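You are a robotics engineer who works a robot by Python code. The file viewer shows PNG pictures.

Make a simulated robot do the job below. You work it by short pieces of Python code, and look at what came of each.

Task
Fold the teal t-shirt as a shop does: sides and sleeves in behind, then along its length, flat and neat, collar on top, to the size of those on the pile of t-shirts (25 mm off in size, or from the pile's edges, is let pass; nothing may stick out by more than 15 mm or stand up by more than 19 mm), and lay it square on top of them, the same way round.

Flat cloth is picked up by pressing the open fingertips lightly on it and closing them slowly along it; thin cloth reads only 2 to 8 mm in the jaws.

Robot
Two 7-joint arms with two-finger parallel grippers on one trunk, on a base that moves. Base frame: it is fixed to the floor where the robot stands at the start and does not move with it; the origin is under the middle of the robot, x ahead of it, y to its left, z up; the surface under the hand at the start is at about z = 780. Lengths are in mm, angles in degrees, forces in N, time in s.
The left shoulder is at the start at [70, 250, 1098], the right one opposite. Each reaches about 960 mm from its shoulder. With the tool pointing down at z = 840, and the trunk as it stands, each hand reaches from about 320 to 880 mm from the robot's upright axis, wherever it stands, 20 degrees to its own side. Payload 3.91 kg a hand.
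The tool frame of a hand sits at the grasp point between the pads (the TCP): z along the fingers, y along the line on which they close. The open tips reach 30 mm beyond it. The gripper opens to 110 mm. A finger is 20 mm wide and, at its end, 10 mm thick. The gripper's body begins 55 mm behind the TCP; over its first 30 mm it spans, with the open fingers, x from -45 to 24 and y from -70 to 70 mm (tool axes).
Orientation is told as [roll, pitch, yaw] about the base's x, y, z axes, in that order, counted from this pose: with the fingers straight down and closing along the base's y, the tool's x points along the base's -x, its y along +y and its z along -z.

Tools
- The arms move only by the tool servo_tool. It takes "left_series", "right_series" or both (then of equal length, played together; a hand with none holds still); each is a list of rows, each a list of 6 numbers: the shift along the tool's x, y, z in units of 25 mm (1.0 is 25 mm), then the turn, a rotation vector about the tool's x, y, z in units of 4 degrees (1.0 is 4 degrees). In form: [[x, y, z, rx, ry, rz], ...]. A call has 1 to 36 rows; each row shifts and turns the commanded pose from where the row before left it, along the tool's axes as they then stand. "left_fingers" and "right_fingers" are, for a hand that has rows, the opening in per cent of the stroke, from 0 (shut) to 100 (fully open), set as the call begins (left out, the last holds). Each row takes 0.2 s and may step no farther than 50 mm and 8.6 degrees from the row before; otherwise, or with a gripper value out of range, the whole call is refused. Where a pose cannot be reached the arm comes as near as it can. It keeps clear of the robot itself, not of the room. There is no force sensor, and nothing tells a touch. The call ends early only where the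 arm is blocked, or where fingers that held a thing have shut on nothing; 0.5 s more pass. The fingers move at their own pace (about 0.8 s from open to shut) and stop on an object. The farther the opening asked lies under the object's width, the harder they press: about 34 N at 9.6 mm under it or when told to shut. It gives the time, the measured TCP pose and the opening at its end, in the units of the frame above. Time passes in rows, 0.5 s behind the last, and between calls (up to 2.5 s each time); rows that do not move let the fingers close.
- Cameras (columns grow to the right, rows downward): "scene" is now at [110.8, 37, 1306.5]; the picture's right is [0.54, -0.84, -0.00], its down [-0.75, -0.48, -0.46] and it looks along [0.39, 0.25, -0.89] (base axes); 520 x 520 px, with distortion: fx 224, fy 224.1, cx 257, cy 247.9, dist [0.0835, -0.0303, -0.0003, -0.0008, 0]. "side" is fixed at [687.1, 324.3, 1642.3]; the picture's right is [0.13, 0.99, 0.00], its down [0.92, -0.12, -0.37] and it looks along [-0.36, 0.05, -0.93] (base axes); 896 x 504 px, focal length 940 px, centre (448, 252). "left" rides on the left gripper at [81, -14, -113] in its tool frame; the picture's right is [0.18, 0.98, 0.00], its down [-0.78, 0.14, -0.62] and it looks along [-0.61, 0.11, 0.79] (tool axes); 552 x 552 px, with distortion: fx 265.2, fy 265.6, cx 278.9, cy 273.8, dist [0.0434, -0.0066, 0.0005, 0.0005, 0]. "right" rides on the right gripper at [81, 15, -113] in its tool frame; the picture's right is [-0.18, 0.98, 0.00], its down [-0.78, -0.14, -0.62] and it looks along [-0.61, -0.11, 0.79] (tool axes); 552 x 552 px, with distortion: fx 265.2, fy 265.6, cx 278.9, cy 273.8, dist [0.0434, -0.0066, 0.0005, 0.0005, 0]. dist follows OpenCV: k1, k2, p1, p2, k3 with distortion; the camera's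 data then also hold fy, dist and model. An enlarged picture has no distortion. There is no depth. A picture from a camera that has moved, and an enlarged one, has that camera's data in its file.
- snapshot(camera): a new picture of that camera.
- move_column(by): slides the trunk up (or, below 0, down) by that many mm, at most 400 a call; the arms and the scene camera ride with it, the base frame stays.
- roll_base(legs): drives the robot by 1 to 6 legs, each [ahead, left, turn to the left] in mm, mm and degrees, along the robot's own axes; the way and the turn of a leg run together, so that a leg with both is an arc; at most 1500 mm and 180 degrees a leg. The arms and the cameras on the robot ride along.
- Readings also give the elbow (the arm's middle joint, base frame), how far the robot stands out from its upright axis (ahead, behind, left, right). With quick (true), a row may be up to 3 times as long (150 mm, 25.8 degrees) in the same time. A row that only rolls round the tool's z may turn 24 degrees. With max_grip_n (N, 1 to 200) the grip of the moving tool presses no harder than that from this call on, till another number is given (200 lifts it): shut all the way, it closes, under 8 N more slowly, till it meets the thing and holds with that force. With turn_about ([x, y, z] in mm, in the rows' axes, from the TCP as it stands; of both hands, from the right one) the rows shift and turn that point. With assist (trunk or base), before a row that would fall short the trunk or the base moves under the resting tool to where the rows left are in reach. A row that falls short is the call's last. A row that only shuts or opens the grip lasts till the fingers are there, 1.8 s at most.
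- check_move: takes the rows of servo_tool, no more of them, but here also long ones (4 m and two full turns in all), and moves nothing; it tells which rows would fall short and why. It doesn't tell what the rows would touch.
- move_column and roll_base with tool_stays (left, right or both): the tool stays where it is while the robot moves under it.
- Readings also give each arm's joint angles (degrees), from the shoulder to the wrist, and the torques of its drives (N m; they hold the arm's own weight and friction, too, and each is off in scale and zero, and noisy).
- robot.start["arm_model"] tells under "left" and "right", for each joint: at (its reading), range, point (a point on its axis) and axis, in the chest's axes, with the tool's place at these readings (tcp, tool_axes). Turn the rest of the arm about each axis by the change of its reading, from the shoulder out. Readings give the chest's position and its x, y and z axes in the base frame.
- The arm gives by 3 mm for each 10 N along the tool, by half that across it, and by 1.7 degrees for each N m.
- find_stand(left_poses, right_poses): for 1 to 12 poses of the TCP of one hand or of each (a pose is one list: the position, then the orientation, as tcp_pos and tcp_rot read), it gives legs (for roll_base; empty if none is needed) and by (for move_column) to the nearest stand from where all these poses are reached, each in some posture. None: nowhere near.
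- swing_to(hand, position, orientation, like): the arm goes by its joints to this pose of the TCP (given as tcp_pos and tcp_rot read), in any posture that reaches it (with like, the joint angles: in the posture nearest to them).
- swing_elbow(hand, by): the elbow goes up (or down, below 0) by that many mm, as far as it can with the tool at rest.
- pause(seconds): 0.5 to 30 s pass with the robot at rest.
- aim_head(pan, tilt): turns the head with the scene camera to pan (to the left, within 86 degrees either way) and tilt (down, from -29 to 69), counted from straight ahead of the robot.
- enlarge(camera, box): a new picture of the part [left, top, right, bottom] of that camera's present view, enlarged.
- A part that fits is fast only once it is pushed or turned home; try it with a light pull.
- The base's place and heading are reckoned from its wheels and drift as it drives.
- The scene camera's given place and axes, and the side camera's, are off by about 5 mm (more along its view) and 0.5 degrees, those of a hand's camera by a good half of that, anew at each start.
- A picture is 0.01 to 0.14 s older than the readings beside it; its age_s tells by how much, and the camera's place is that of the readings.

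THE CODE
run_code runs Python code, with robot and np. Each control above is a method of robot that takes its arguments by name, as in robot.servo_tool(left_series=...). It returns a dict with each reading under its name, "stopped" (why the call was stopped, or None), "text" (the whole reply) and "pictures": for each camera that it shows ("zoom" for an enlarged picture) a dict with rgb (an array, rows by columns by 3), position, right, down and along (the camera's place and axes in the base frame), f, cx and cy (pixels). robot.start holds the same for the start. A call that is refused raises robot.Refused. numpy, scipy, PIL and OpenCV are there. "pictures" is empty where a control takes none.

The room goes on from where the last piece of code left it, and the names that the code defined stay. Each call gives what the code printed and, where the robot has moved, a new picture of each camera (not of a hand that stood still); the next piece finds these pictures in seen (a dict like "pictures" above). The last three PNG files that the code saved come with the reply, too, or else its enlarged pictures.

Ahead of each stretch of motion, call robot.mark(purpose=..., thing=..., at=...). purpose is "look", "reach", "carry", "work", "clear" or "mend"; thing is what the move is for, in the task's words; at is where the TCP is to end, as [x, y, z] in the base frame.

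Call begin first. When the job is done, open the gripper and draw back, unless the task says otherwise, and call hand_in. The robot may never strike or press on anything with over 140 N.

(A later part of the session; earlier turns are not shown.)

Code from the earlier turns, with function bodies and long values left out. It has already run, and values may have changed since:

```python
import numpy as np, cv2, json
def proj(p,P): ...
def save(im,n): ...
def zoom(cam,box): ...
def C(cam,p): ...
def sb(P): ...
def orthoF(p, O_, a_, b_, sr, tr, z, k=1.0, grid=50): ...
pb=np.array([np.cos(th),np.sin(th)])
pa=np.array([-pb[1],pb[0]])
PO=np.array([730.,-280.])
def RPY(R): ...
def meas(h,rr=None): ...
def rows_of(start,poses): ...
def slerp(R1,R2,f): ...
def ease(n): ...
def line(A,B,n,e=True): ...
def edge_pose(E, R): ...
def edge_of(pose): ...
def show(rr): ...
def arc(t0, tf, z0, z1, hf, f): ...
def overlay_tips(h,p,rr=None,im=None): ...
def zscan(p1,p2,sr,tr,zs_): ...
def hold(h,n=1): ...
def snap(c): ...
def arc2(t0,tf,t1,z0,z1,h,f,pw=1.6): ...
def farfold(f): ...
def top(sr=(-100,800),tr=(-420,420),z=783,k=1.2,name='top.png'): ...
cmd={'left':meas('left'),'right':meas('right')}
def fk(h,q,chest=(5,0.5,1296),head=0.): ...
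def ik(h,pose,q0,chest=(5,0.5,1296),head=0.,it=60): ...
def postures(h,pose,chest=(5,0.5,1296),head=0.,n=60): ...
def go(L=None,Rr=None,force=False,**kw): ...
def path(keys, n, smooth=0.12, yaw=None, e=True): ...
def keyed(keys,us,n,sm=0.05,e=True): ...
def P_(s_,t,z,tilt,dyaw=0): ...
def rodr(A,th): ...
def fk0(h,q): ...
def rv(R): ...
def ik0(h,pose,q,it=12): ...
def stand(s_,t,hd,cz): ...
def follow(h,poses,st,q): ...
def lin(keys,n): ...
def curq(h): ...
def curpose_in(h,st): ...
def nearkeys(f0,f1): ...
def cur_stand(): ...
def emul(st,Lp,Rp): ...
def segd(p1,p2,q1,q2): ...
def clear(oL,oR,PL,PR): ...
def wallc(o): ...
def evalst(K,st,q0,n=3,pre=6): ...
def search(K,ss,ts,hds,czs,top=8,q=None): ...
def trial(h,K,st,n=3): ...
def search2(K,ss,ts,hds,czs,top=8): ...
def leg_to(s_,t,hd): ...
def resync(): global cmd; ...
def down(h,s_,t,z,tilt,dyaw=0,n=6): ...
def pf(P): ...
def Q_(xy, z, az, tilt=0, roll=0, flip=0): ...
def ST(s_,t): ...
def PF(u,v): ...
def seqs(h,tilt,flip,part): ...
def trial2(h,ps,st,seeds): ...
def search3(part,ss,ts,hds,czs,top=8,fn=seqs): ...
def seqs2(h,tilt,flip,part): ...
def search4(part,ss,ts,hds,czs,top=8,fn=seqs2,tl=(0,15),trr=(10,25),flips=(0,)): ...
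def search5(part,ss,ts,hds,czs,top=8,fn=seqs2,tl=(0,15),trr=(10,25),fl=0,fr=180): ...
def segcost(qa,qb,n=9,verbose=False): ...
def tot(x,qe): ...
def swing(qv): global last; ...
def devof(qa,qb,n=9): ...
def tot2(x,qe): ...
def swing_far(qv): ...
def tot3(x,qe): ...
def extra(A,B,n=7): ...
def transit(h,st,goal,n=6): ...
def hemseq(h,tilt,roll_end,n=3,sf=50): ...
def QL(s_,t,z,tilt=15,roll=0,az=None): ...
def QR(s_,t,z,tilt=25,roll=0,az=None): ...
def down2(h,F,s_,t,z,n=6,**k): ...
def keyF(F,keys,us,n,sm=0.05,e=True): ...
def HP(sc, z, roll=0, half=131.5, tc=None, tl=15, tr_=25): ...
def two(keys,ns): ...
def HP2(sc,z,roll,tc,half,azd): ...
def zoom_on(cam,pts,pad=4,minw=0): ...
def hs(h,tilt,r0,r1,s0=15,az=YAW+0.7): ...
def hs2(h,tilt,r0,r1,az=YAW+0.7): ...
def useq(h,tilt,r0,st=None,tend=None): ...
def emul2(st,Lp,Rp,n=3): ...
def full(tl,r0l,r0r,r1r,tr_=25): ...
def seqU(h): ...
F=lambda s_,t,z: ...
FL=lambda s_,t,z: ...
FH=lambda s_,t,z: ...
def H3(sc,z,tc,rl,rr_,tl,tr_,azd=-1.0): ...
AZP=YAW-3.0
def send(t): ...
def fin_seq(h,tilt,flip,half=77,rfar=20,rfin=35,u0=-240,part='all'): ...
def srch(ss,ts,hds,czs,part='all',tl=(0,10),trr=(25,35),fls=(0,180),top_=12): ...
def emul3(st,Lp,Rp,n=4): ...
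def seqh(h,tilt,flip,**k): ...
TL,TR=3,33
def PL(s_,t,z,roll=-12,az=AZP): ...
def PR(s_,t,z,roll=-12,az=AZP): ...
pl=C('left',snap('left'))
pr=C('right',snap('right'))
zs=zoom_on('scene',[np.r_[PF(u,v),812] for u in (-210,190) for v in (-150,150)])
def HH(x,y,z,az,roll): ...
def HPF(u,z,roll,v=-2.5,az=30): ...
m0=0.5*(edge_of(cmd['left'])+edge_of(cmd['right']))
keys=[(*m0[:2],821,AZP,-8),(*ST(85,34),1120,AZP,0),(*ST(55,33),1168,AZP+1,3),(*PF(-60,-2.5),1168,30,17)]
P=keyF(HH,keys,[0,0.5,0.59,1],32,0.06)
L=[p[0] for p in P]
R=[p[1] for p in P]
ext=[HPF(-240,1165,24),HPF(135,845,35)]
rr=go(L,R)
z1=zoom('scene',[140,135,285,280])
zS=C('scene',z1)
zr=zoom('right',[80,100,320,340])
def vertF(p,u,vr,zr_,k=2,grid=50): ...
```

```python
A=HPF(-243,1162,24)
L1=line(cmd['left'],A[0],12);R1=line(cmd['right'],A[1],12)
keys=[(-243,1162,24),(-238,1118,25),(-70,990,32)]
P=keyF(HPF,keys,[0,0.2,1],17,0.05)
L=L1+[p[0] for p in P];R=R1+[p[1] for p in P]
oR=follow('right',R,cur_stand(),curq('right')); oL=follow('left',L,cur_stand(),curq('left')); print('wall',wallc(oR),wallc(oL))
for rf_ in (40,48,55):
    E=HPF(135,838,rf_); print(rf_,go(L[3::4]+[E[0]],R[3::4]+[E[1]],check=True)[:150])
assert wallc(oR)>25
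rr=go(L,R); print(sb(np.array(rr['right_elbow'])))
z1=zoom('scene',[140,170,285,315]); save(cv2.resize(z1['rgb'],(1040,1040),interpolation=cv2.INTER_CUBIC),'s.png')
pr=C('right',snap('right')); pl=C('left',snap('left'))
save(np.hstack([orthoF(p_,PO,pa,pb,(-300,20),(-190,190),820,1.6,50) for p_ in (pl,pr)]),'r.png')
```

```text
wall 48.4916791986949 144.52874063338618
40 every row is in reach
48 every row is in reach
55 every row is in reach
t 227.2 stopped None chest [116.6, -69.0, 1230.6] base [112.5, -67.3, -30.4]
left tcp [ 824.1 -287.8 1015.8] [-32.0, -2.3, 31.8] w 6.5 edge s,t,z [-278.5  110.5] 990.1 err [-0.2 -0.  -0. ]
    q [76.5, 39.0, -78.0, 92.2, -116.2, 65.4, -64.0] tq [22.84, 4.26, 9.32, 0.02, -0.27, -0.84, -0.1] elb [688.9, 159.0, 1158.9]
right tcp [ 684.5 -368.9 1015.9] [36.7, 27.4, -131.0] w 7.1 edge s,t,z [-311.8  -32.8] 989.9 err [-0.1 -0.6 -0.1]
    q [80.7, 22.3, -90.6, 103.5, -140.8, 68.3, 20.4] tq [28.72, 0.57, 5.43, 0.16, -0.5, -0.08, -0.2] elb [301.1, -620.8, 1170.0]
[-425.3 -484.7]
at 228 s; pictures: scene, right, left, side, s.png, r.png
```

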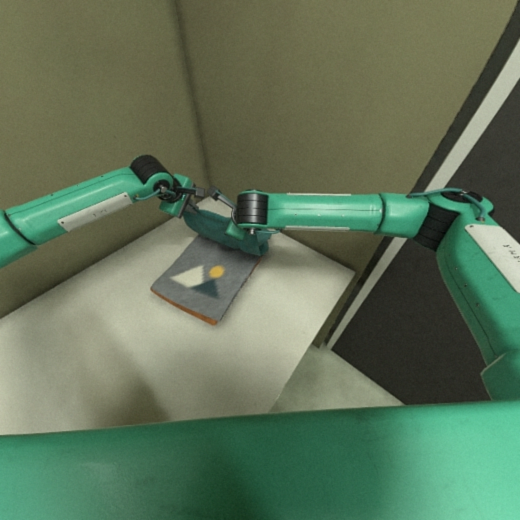

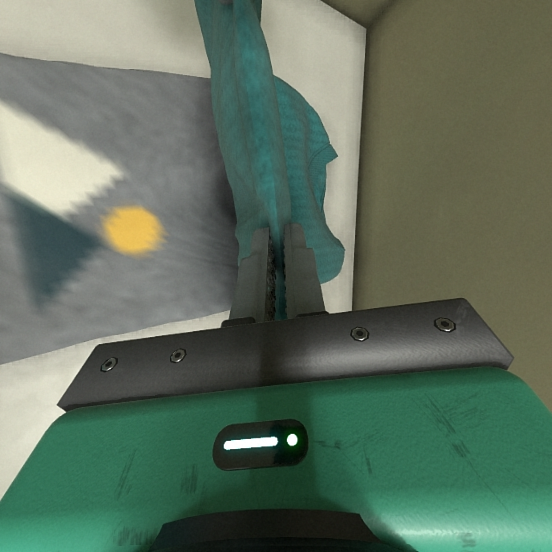

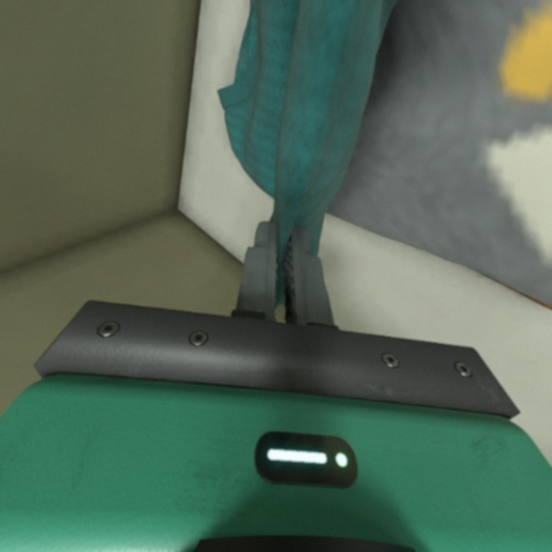

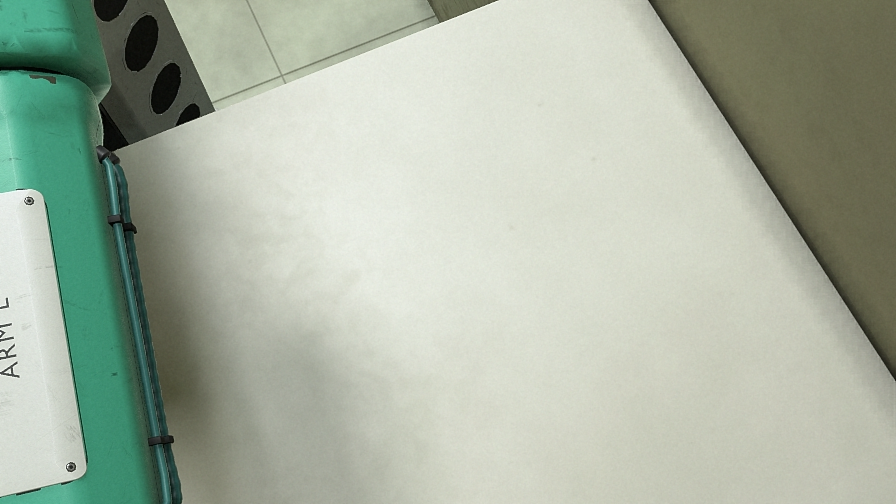

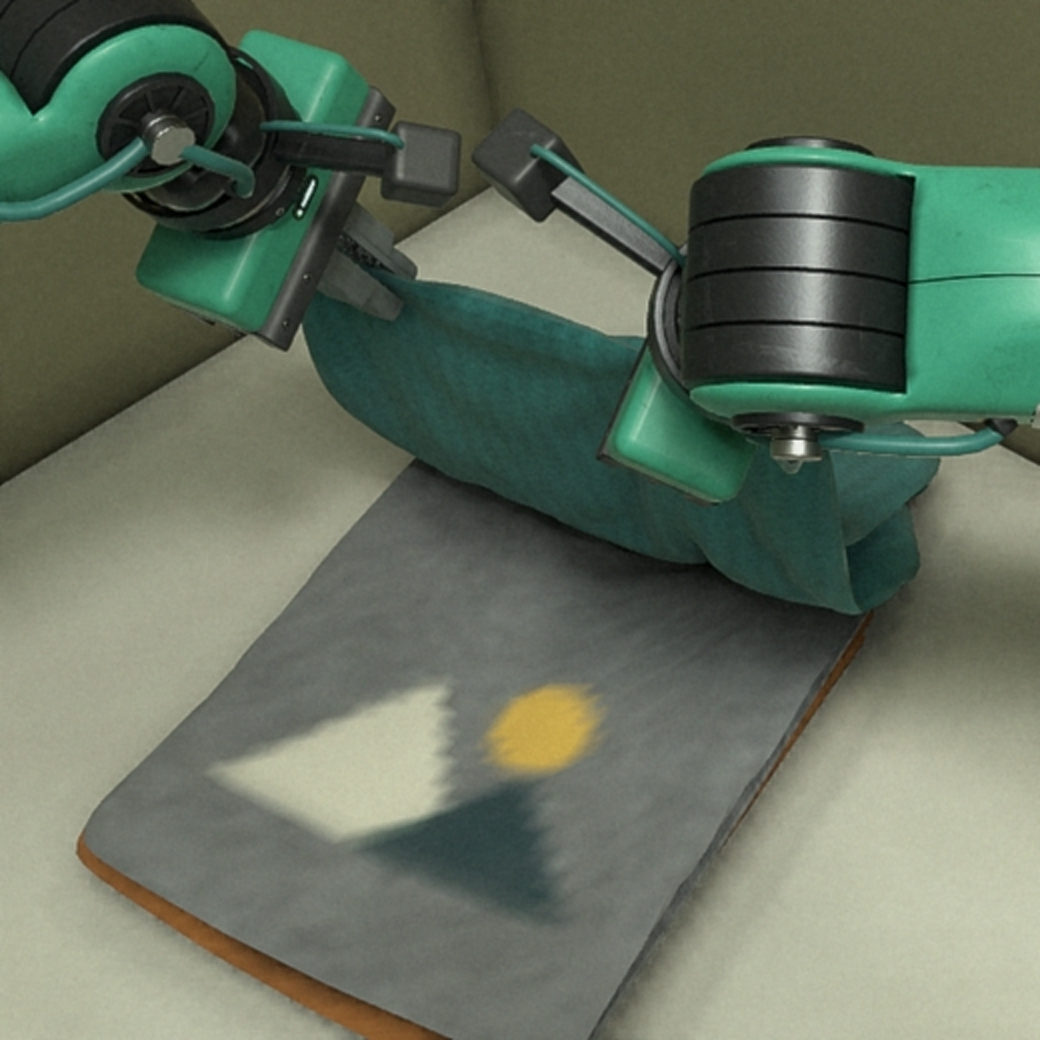

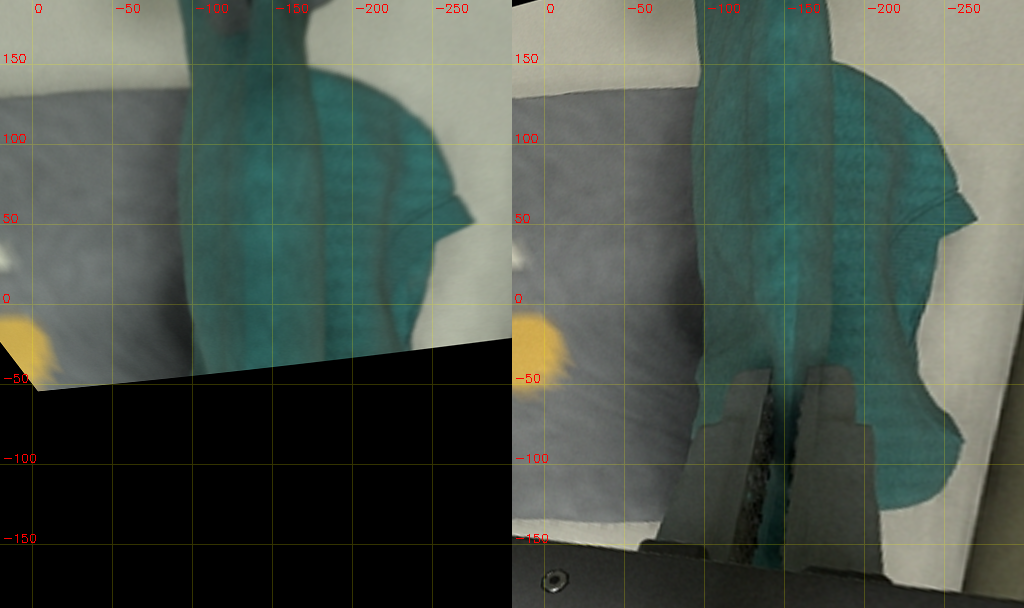

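```python
B=HPF(88,872,42)
rr=go(line(cmd['left'],B[0],13),line(cmd['right'],B[1],13))
z1=zoom('scene',[140,190,285,335]); save(cv2.resize(z1['rgb'],(1040,1040),interpolation=cv2.INTER_CUBIC),'s.png')
pr=C('right',snap('right')); pl=C('left',snap('left'))
save(orthoF(pr,PO,pa,pb,(-300,180),(-190,190),828,2,50),'r.png')
save(orthoF(pl,PO,pa,pb,(-300,180),(-190,190),828,2,50),'l.png')
```

```text
t 231.4 stopped None chest [116.1, -67.8, 1231.1] base [112.5, -67.3, -30.4]
left tcp [ 742.  -147.6  894.2] [-41.7, -2.3, 32.0] w 6.5 edge s,t,z [-124.3   74.4] 871.5 err [-0.3  0.2 -0.4]
    q [55.6, 60.7, -79.7, 115.7, -142.3, 45.4, -48.9] tq [14.76, 11.05, 8.22, 1.46, -0.42, -0.85, -0.09] elb [622.1, 316.9, 1114.0]
right tcp [ 603.2 -227.4  894.5] [47.1, 23.9, -126.6] w 7.1 edge s,t,z [-156.7  -67.7] 871.8 err [-0.3  0.4 -0.2]
    q [75.0, 5.6, -110.9, 108.5, -163.9, 83.9, 46.1] tq [25.35, -0.76, 4.51, 1.98, -0.61, 0.62, -0.17] elb [367.9, -529.0, 1121.0]
at 232 s; pictures: scene, right, left, side, s.png, r.png, l.png
```

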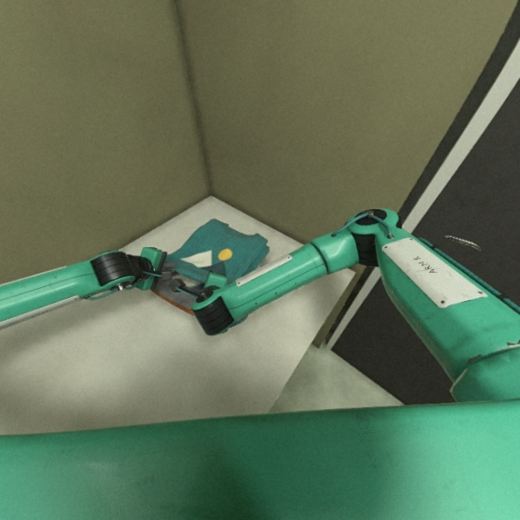

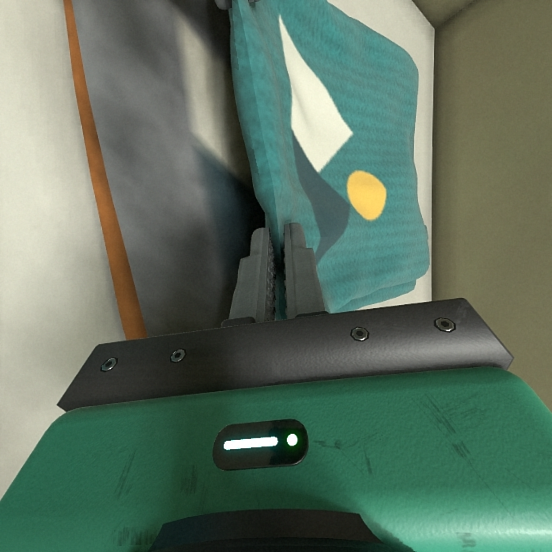

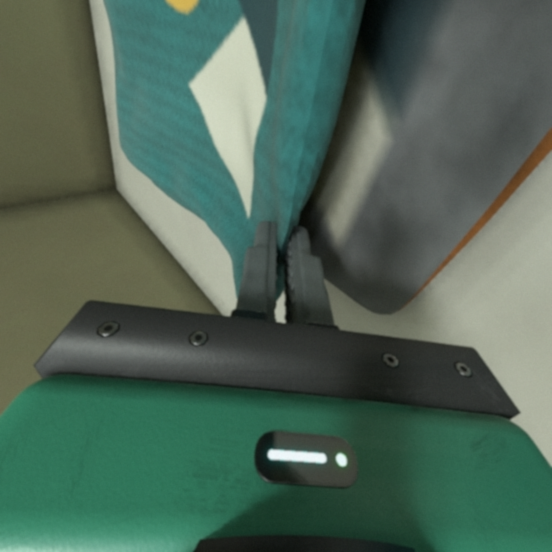

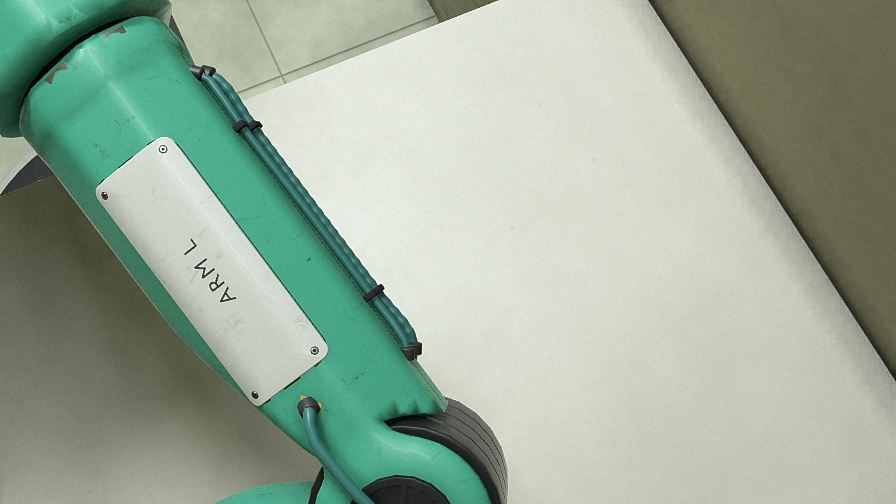

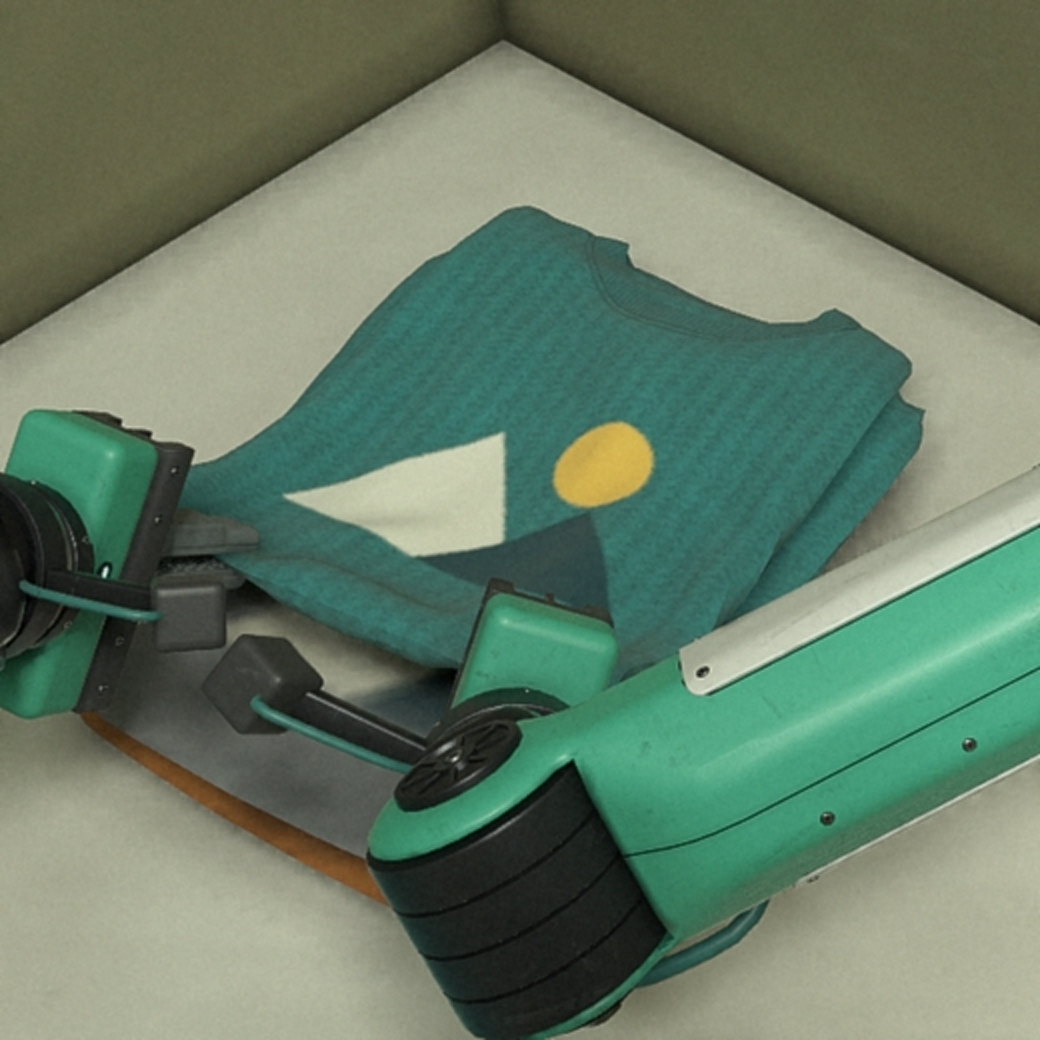

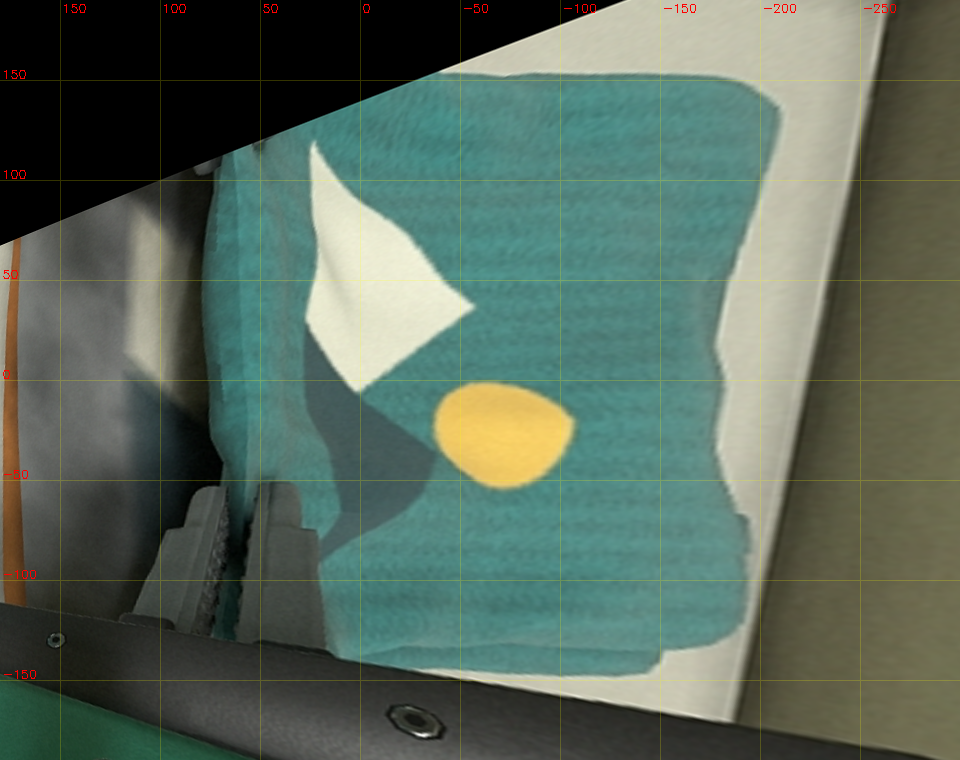

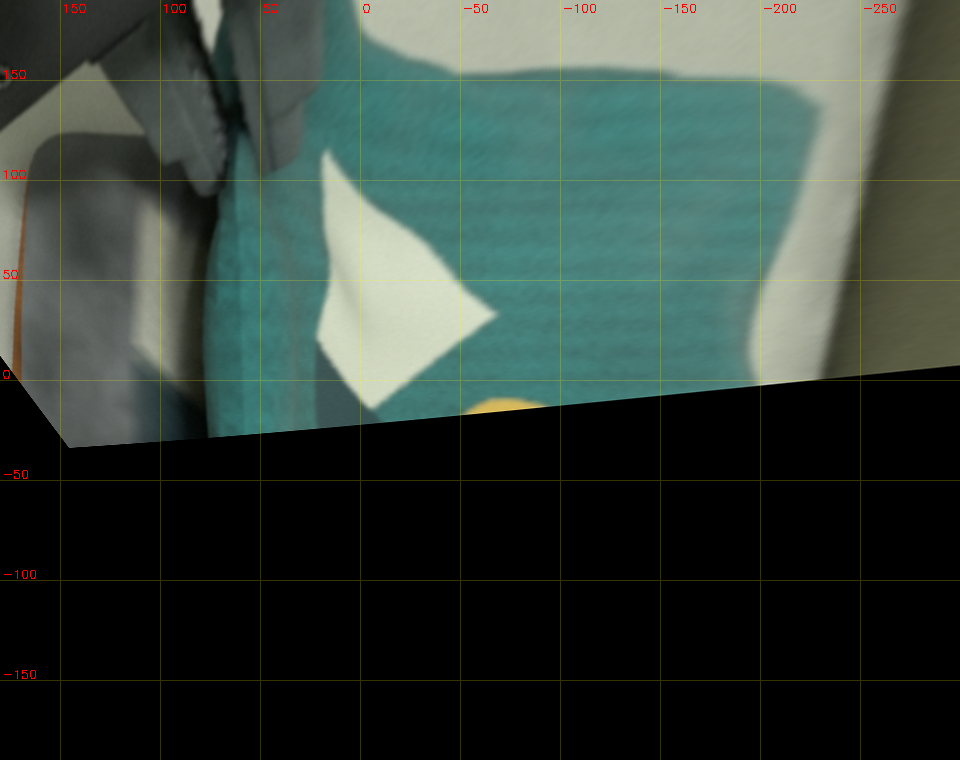

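```python
keys=[(88,872,42),(122,852,46),(134,839,48)]
P=keyF(HPF,keys,[0,0.68,1],8,0.08)
robot.mark(purpose='carry',thing='teal t-shirt: square on the pile',at=[float(v) for v in P[-1][0][0]])
rr=go([p[0] for p in P],[p[1] for p in P])
z1=zoom('scene',[140,200,285,345]); save(cv2.resize(z1['rgb'],(1040,1040),interpolation=cv2.INTER_CUBIC),'s.png'); zS=C('scene',z1)
pr=C('right',snap('right')); pl=C('left',snap('left'))
save(orthoF(zS,PO,pa,pb,(-250,220),(-190,190),828,2,50),'v.png')
save(orthoF(pr,PO,pa,pb,(-250,220),(-190,190),828,2,50),'r.png')
```

```text
t 234.3 stopped None chest [115.8, -67.1, 1231.6] base [112.5, -67.3, -30.4]
left tcp [ 717.7 -106.4  859.2] [-48.0, -2.2, 32.3] w 6.5 edge s,t,z [-80.   64.2] 838.8 err [ 0.2  0.1 -0.1]
    q [44.1, 66.3, -77.4, 118.7, -160.2, 35.6, -38.6] tq [11.57, 14.8, 7.14, 2.21, -0.38, -0.69, -0.05] elb [587.9, 358.9, 1106.0]
right tcp [ 578.6 -186.5  859.3] [52.9, 21.4, -124.4] w 7.1 edge s,t,z [-112.6  -78.7] 838.8 err [-0.8 -0.5 -0.2]
    q [78.0, -5.7, -123.2, 105.6, -164.0, 89.5, 58.2] tq [23.64, -0.55, 3.52, 1.98, -0.61, 0.81, -0.1] elb [407.0, -464.2, 1139.0]
at 235 s; pictures: scene, right, left, side, s.png, v.png, r.png
```

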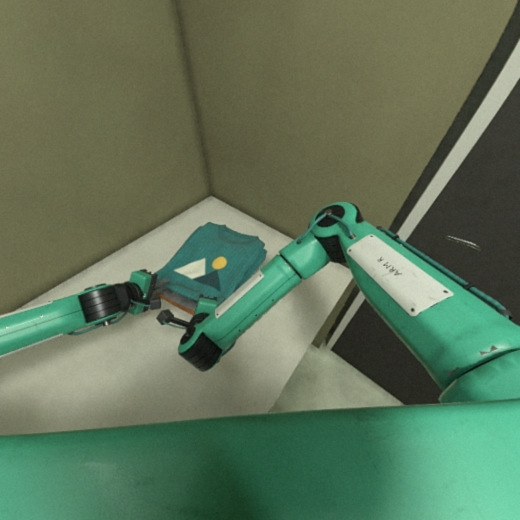

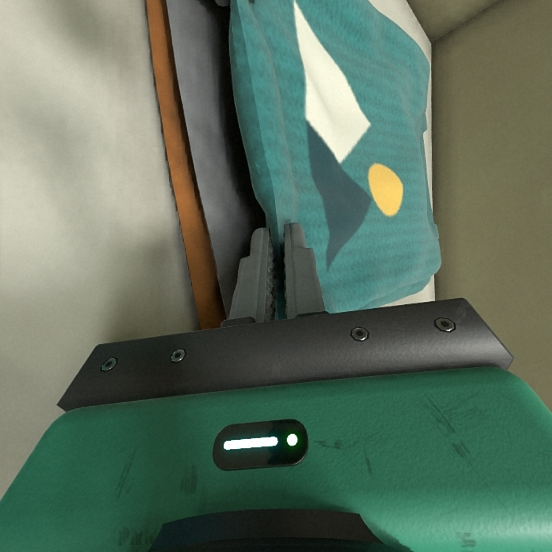

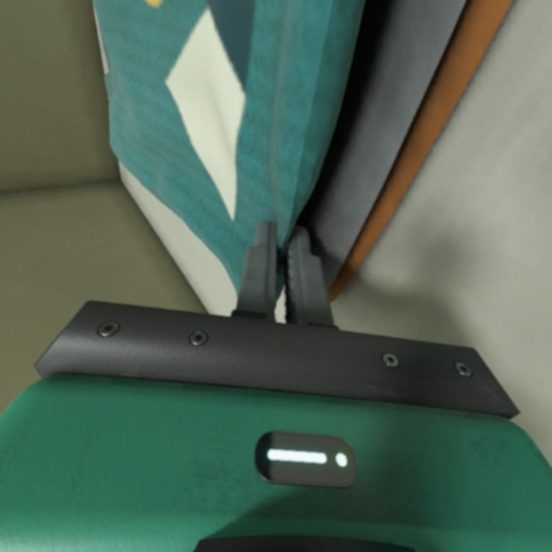

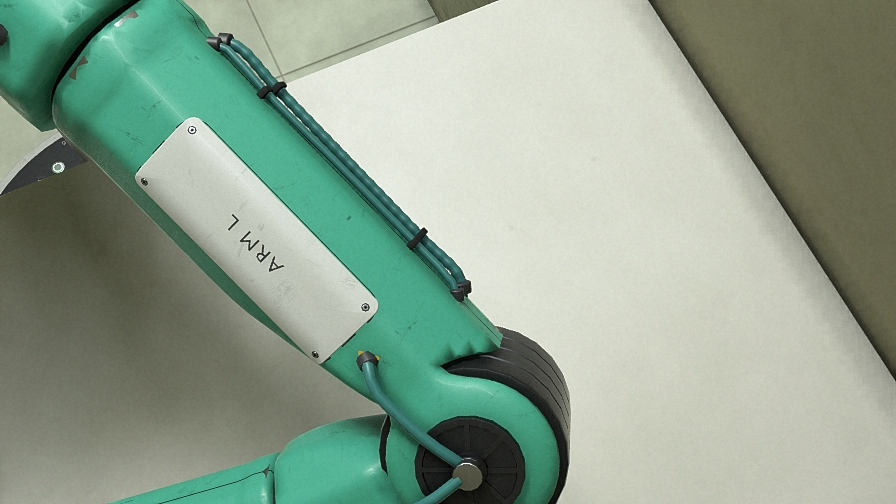

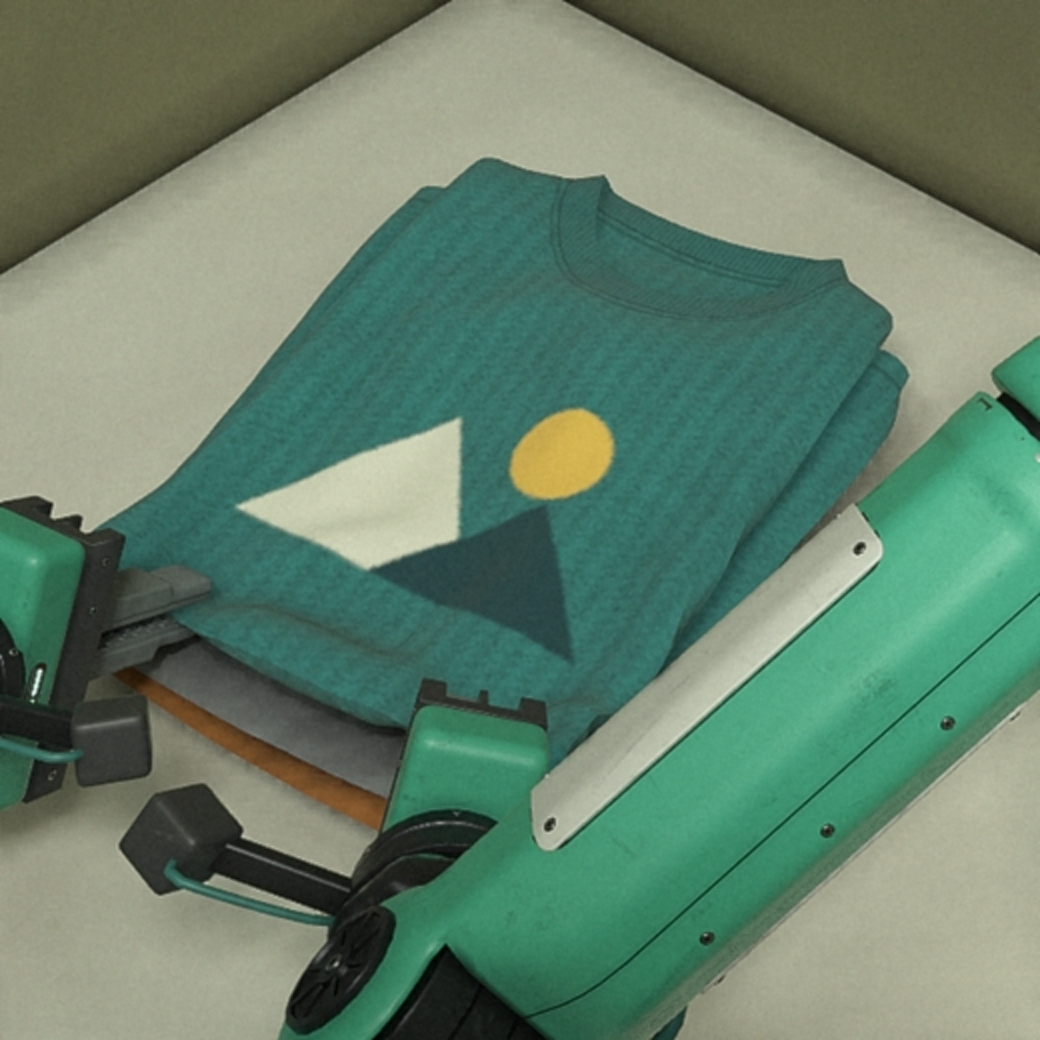

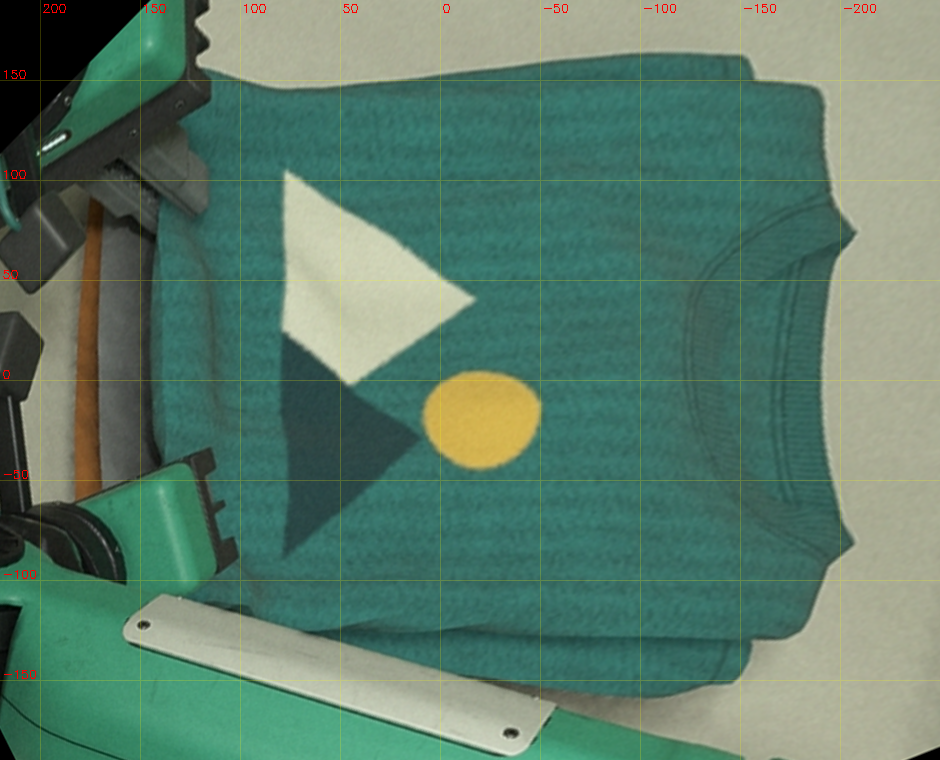

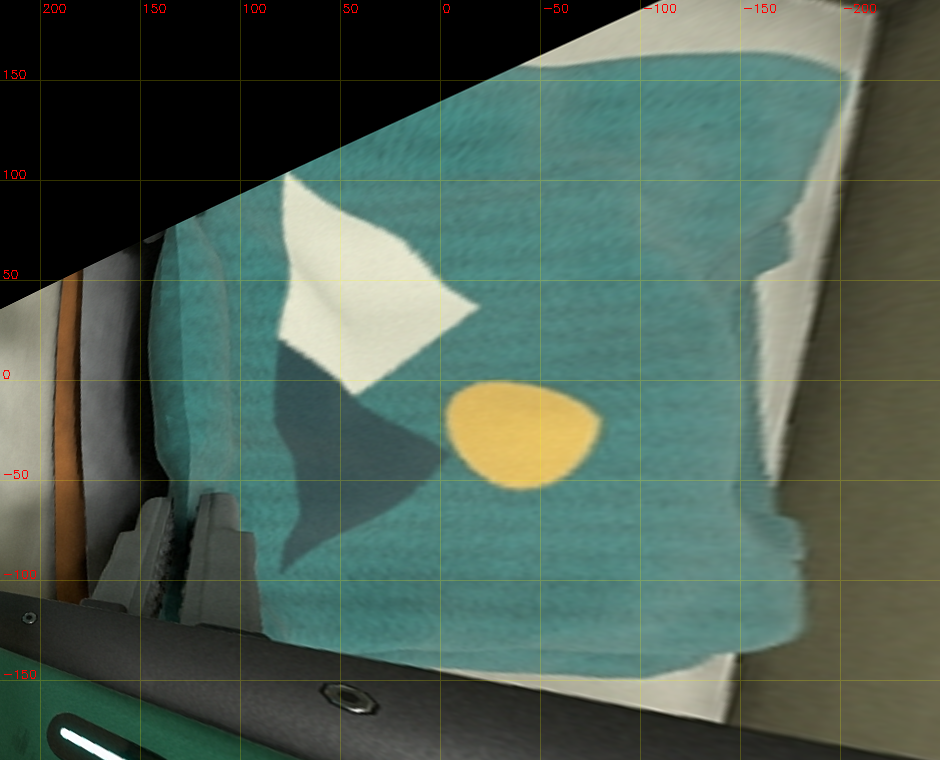

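```python
B=HPF(156,833,46,-5.5); U=HPF(205,868,40,-5.5)
print(go(line(cmd['left'],B[0],4)+[U[0]],line(cmd['right'],B[1],4)+[U[1]],check=True))
robot.mark(purpose='carry',thing='teal t-shirt: square on the pile',at=[float(v) for v in B[0][0]])
rr=go(line(cmd['left'],B[0],5),line(cmd['right'],B[1],5))
z1=zoom('scene',[140,200,285,345]); zS=C('scene',z1)
save(orthoF(zS,PO,pa,pb,(-250,220),(-190,190),828,2,50),'v.png')
```

```text
every row is in reach
t 236.1 stopped None chest [115.7, -67.1, 1231.6] base [112.5, -67.3, -30.4]
left tcp [705.1 -89.7 854.2] [-46.5, -2.0, 32.2] w 6.5 edge s,t,z [-59.6  57.6] 833.3 err [ 0.6 -0.3  0.1]
    q [42.6, 68.3, -77.7, 120.5, -160.3, 35.6, -38.4] tq [9.65, 15.64, 6.36, 2.12, -0.07, -0.54, -0.11] elb [581.0, 370.0, 1113.0]
right tcp [ 565.8 -169.9  853.6] [51.4, 22.2, -125.0] w 7.1 edge s,t,z [-92.4 -86.2] 832.5 err [-0.3 -0.8 -0.7]
    q [76.2, -7.0, -122.9, 105.8, -164.0, 90.8, 59.1] tq [21.46, -1.56, 3.56, 2.01, -0.45, 0.46, -0.14] elb [408.1, -454.1, 1127.0]
at 236 s; pictures: scene, right, left, side, v.png
```

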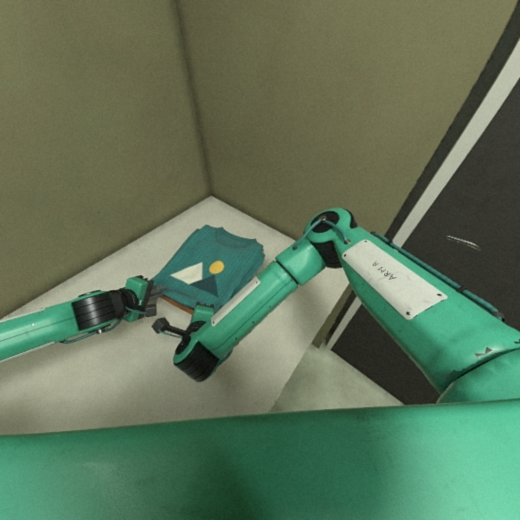

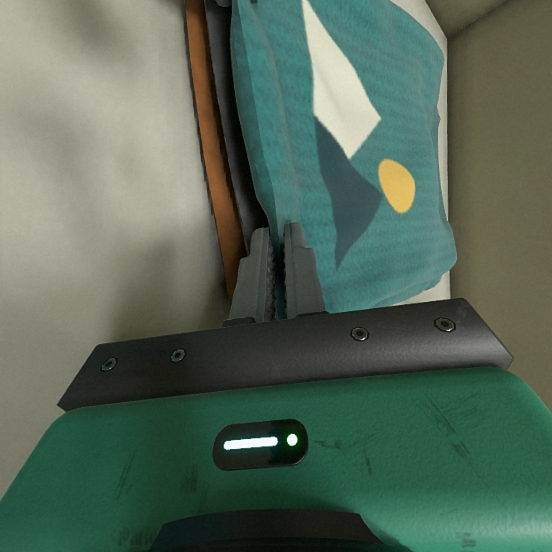

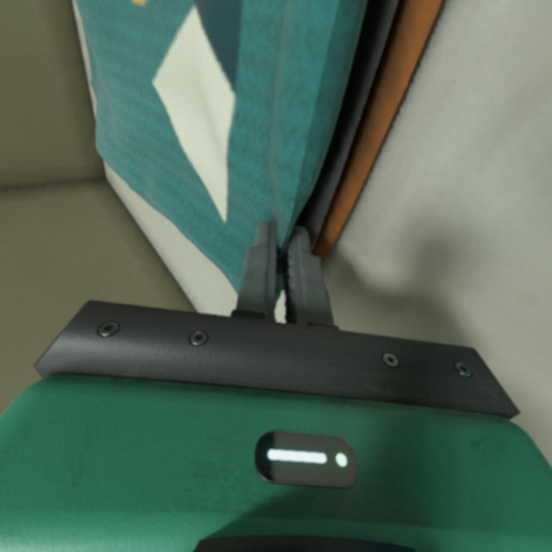

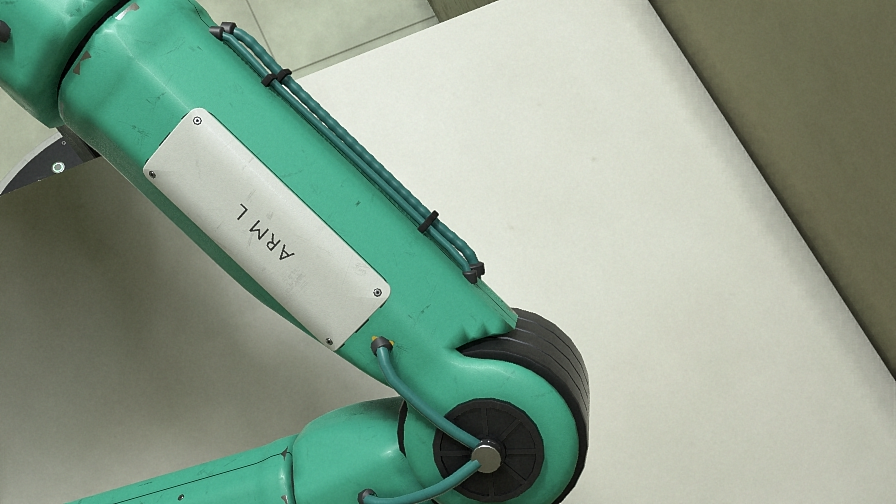

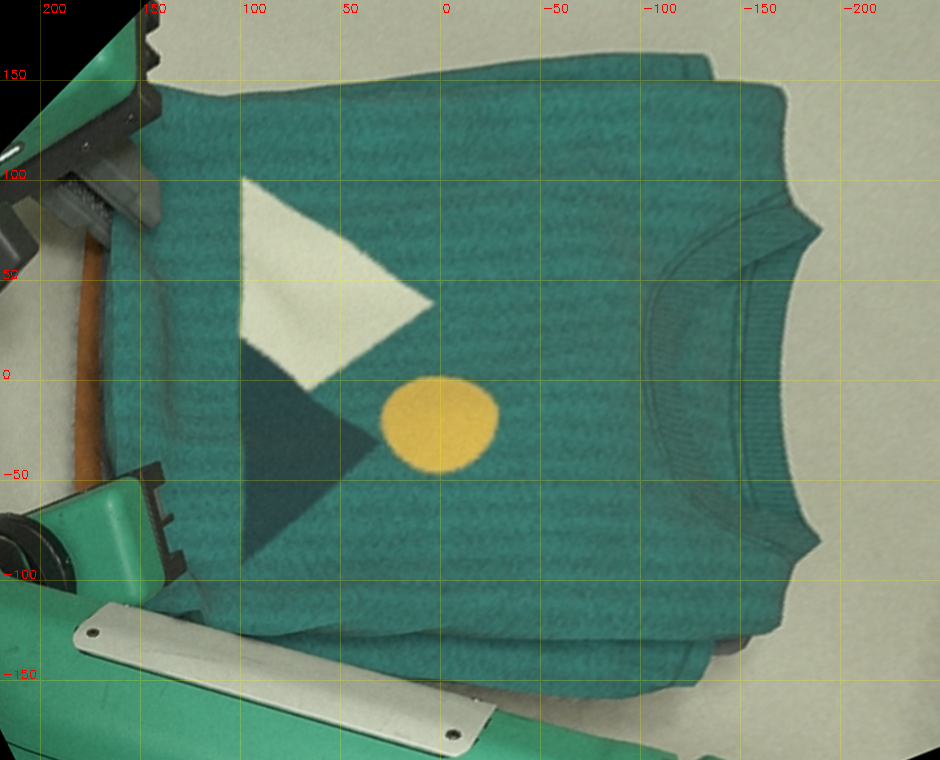

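```python
U=HPF(196,846,44,-5.5); V=HPF(200,935,22,-5.5)
robot.mark(purpose='clear',thing='teal t-shirt: let go on the pile',at=[float(v) for v in V[0][0]])
L=hold('left',2)+line(cmd['left'],U[0],4,False)+line(U[0],V[0],6); R=hold('right',2)+line(cmd['right'],U[1],4,False)+line(U[1],V[1],6)
rr=go(L,R,lf=28,rf=28)
z1=zoom('scene',[140,200,285,345]); zS=C('scene',z1); save(cv2.resize(z1['rgb'],(1040,1040),interpolation=cv2.INTER_CUBIC),'s.png')
pr=C('right',snap('right')); pl=C('left',snap('left'))
save(orthoF(pr,PO,pa,pb,(-250,220),(-190,190),828,2,50),'r.png')
save(orthoF(pl,PO,pa,pb,(-250,220),(-190,190),828,2,50),'l.png')
```

```text
t 239.6 stopped None chest [115.7, -67.7, 1231.1] base [112.5, -67.3, -30.3]
left tcp [689.5 -59.1 963.4] [-22.2, -2.8, 31.1] w 30.6 edge s,t,z [-16.2  46.6] 935.2 err [-0.3  0.   0.2]
    q [64.2, 70.9, -76.9, 128.2, -117.3, 68.1, -59.3] tq [11.37, 9.92, 7.8, 0.56, -0.34, -0.66, -0.08] elb [603.0, 366.0, 1170.0]
right tcp [ 548.8 -141.2  963.5] [25.6, 30.5, -136.5] w 30.9 edge s,t,z [-49.4 -96.3] 935.1 err [-0.6 -1.1  0.1]
    q [80.3, 1.2, -102.4, 117.3, -144.0, 83.4, 55.9] tq [23.89, -0.57, 4.64, 0.88, -0.49, 0.25, -0.15] elb [391.9, -507.0, 1159.0]
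at 240 s; pictures: scene, right, left, side, s.png, r.png, l.png
```

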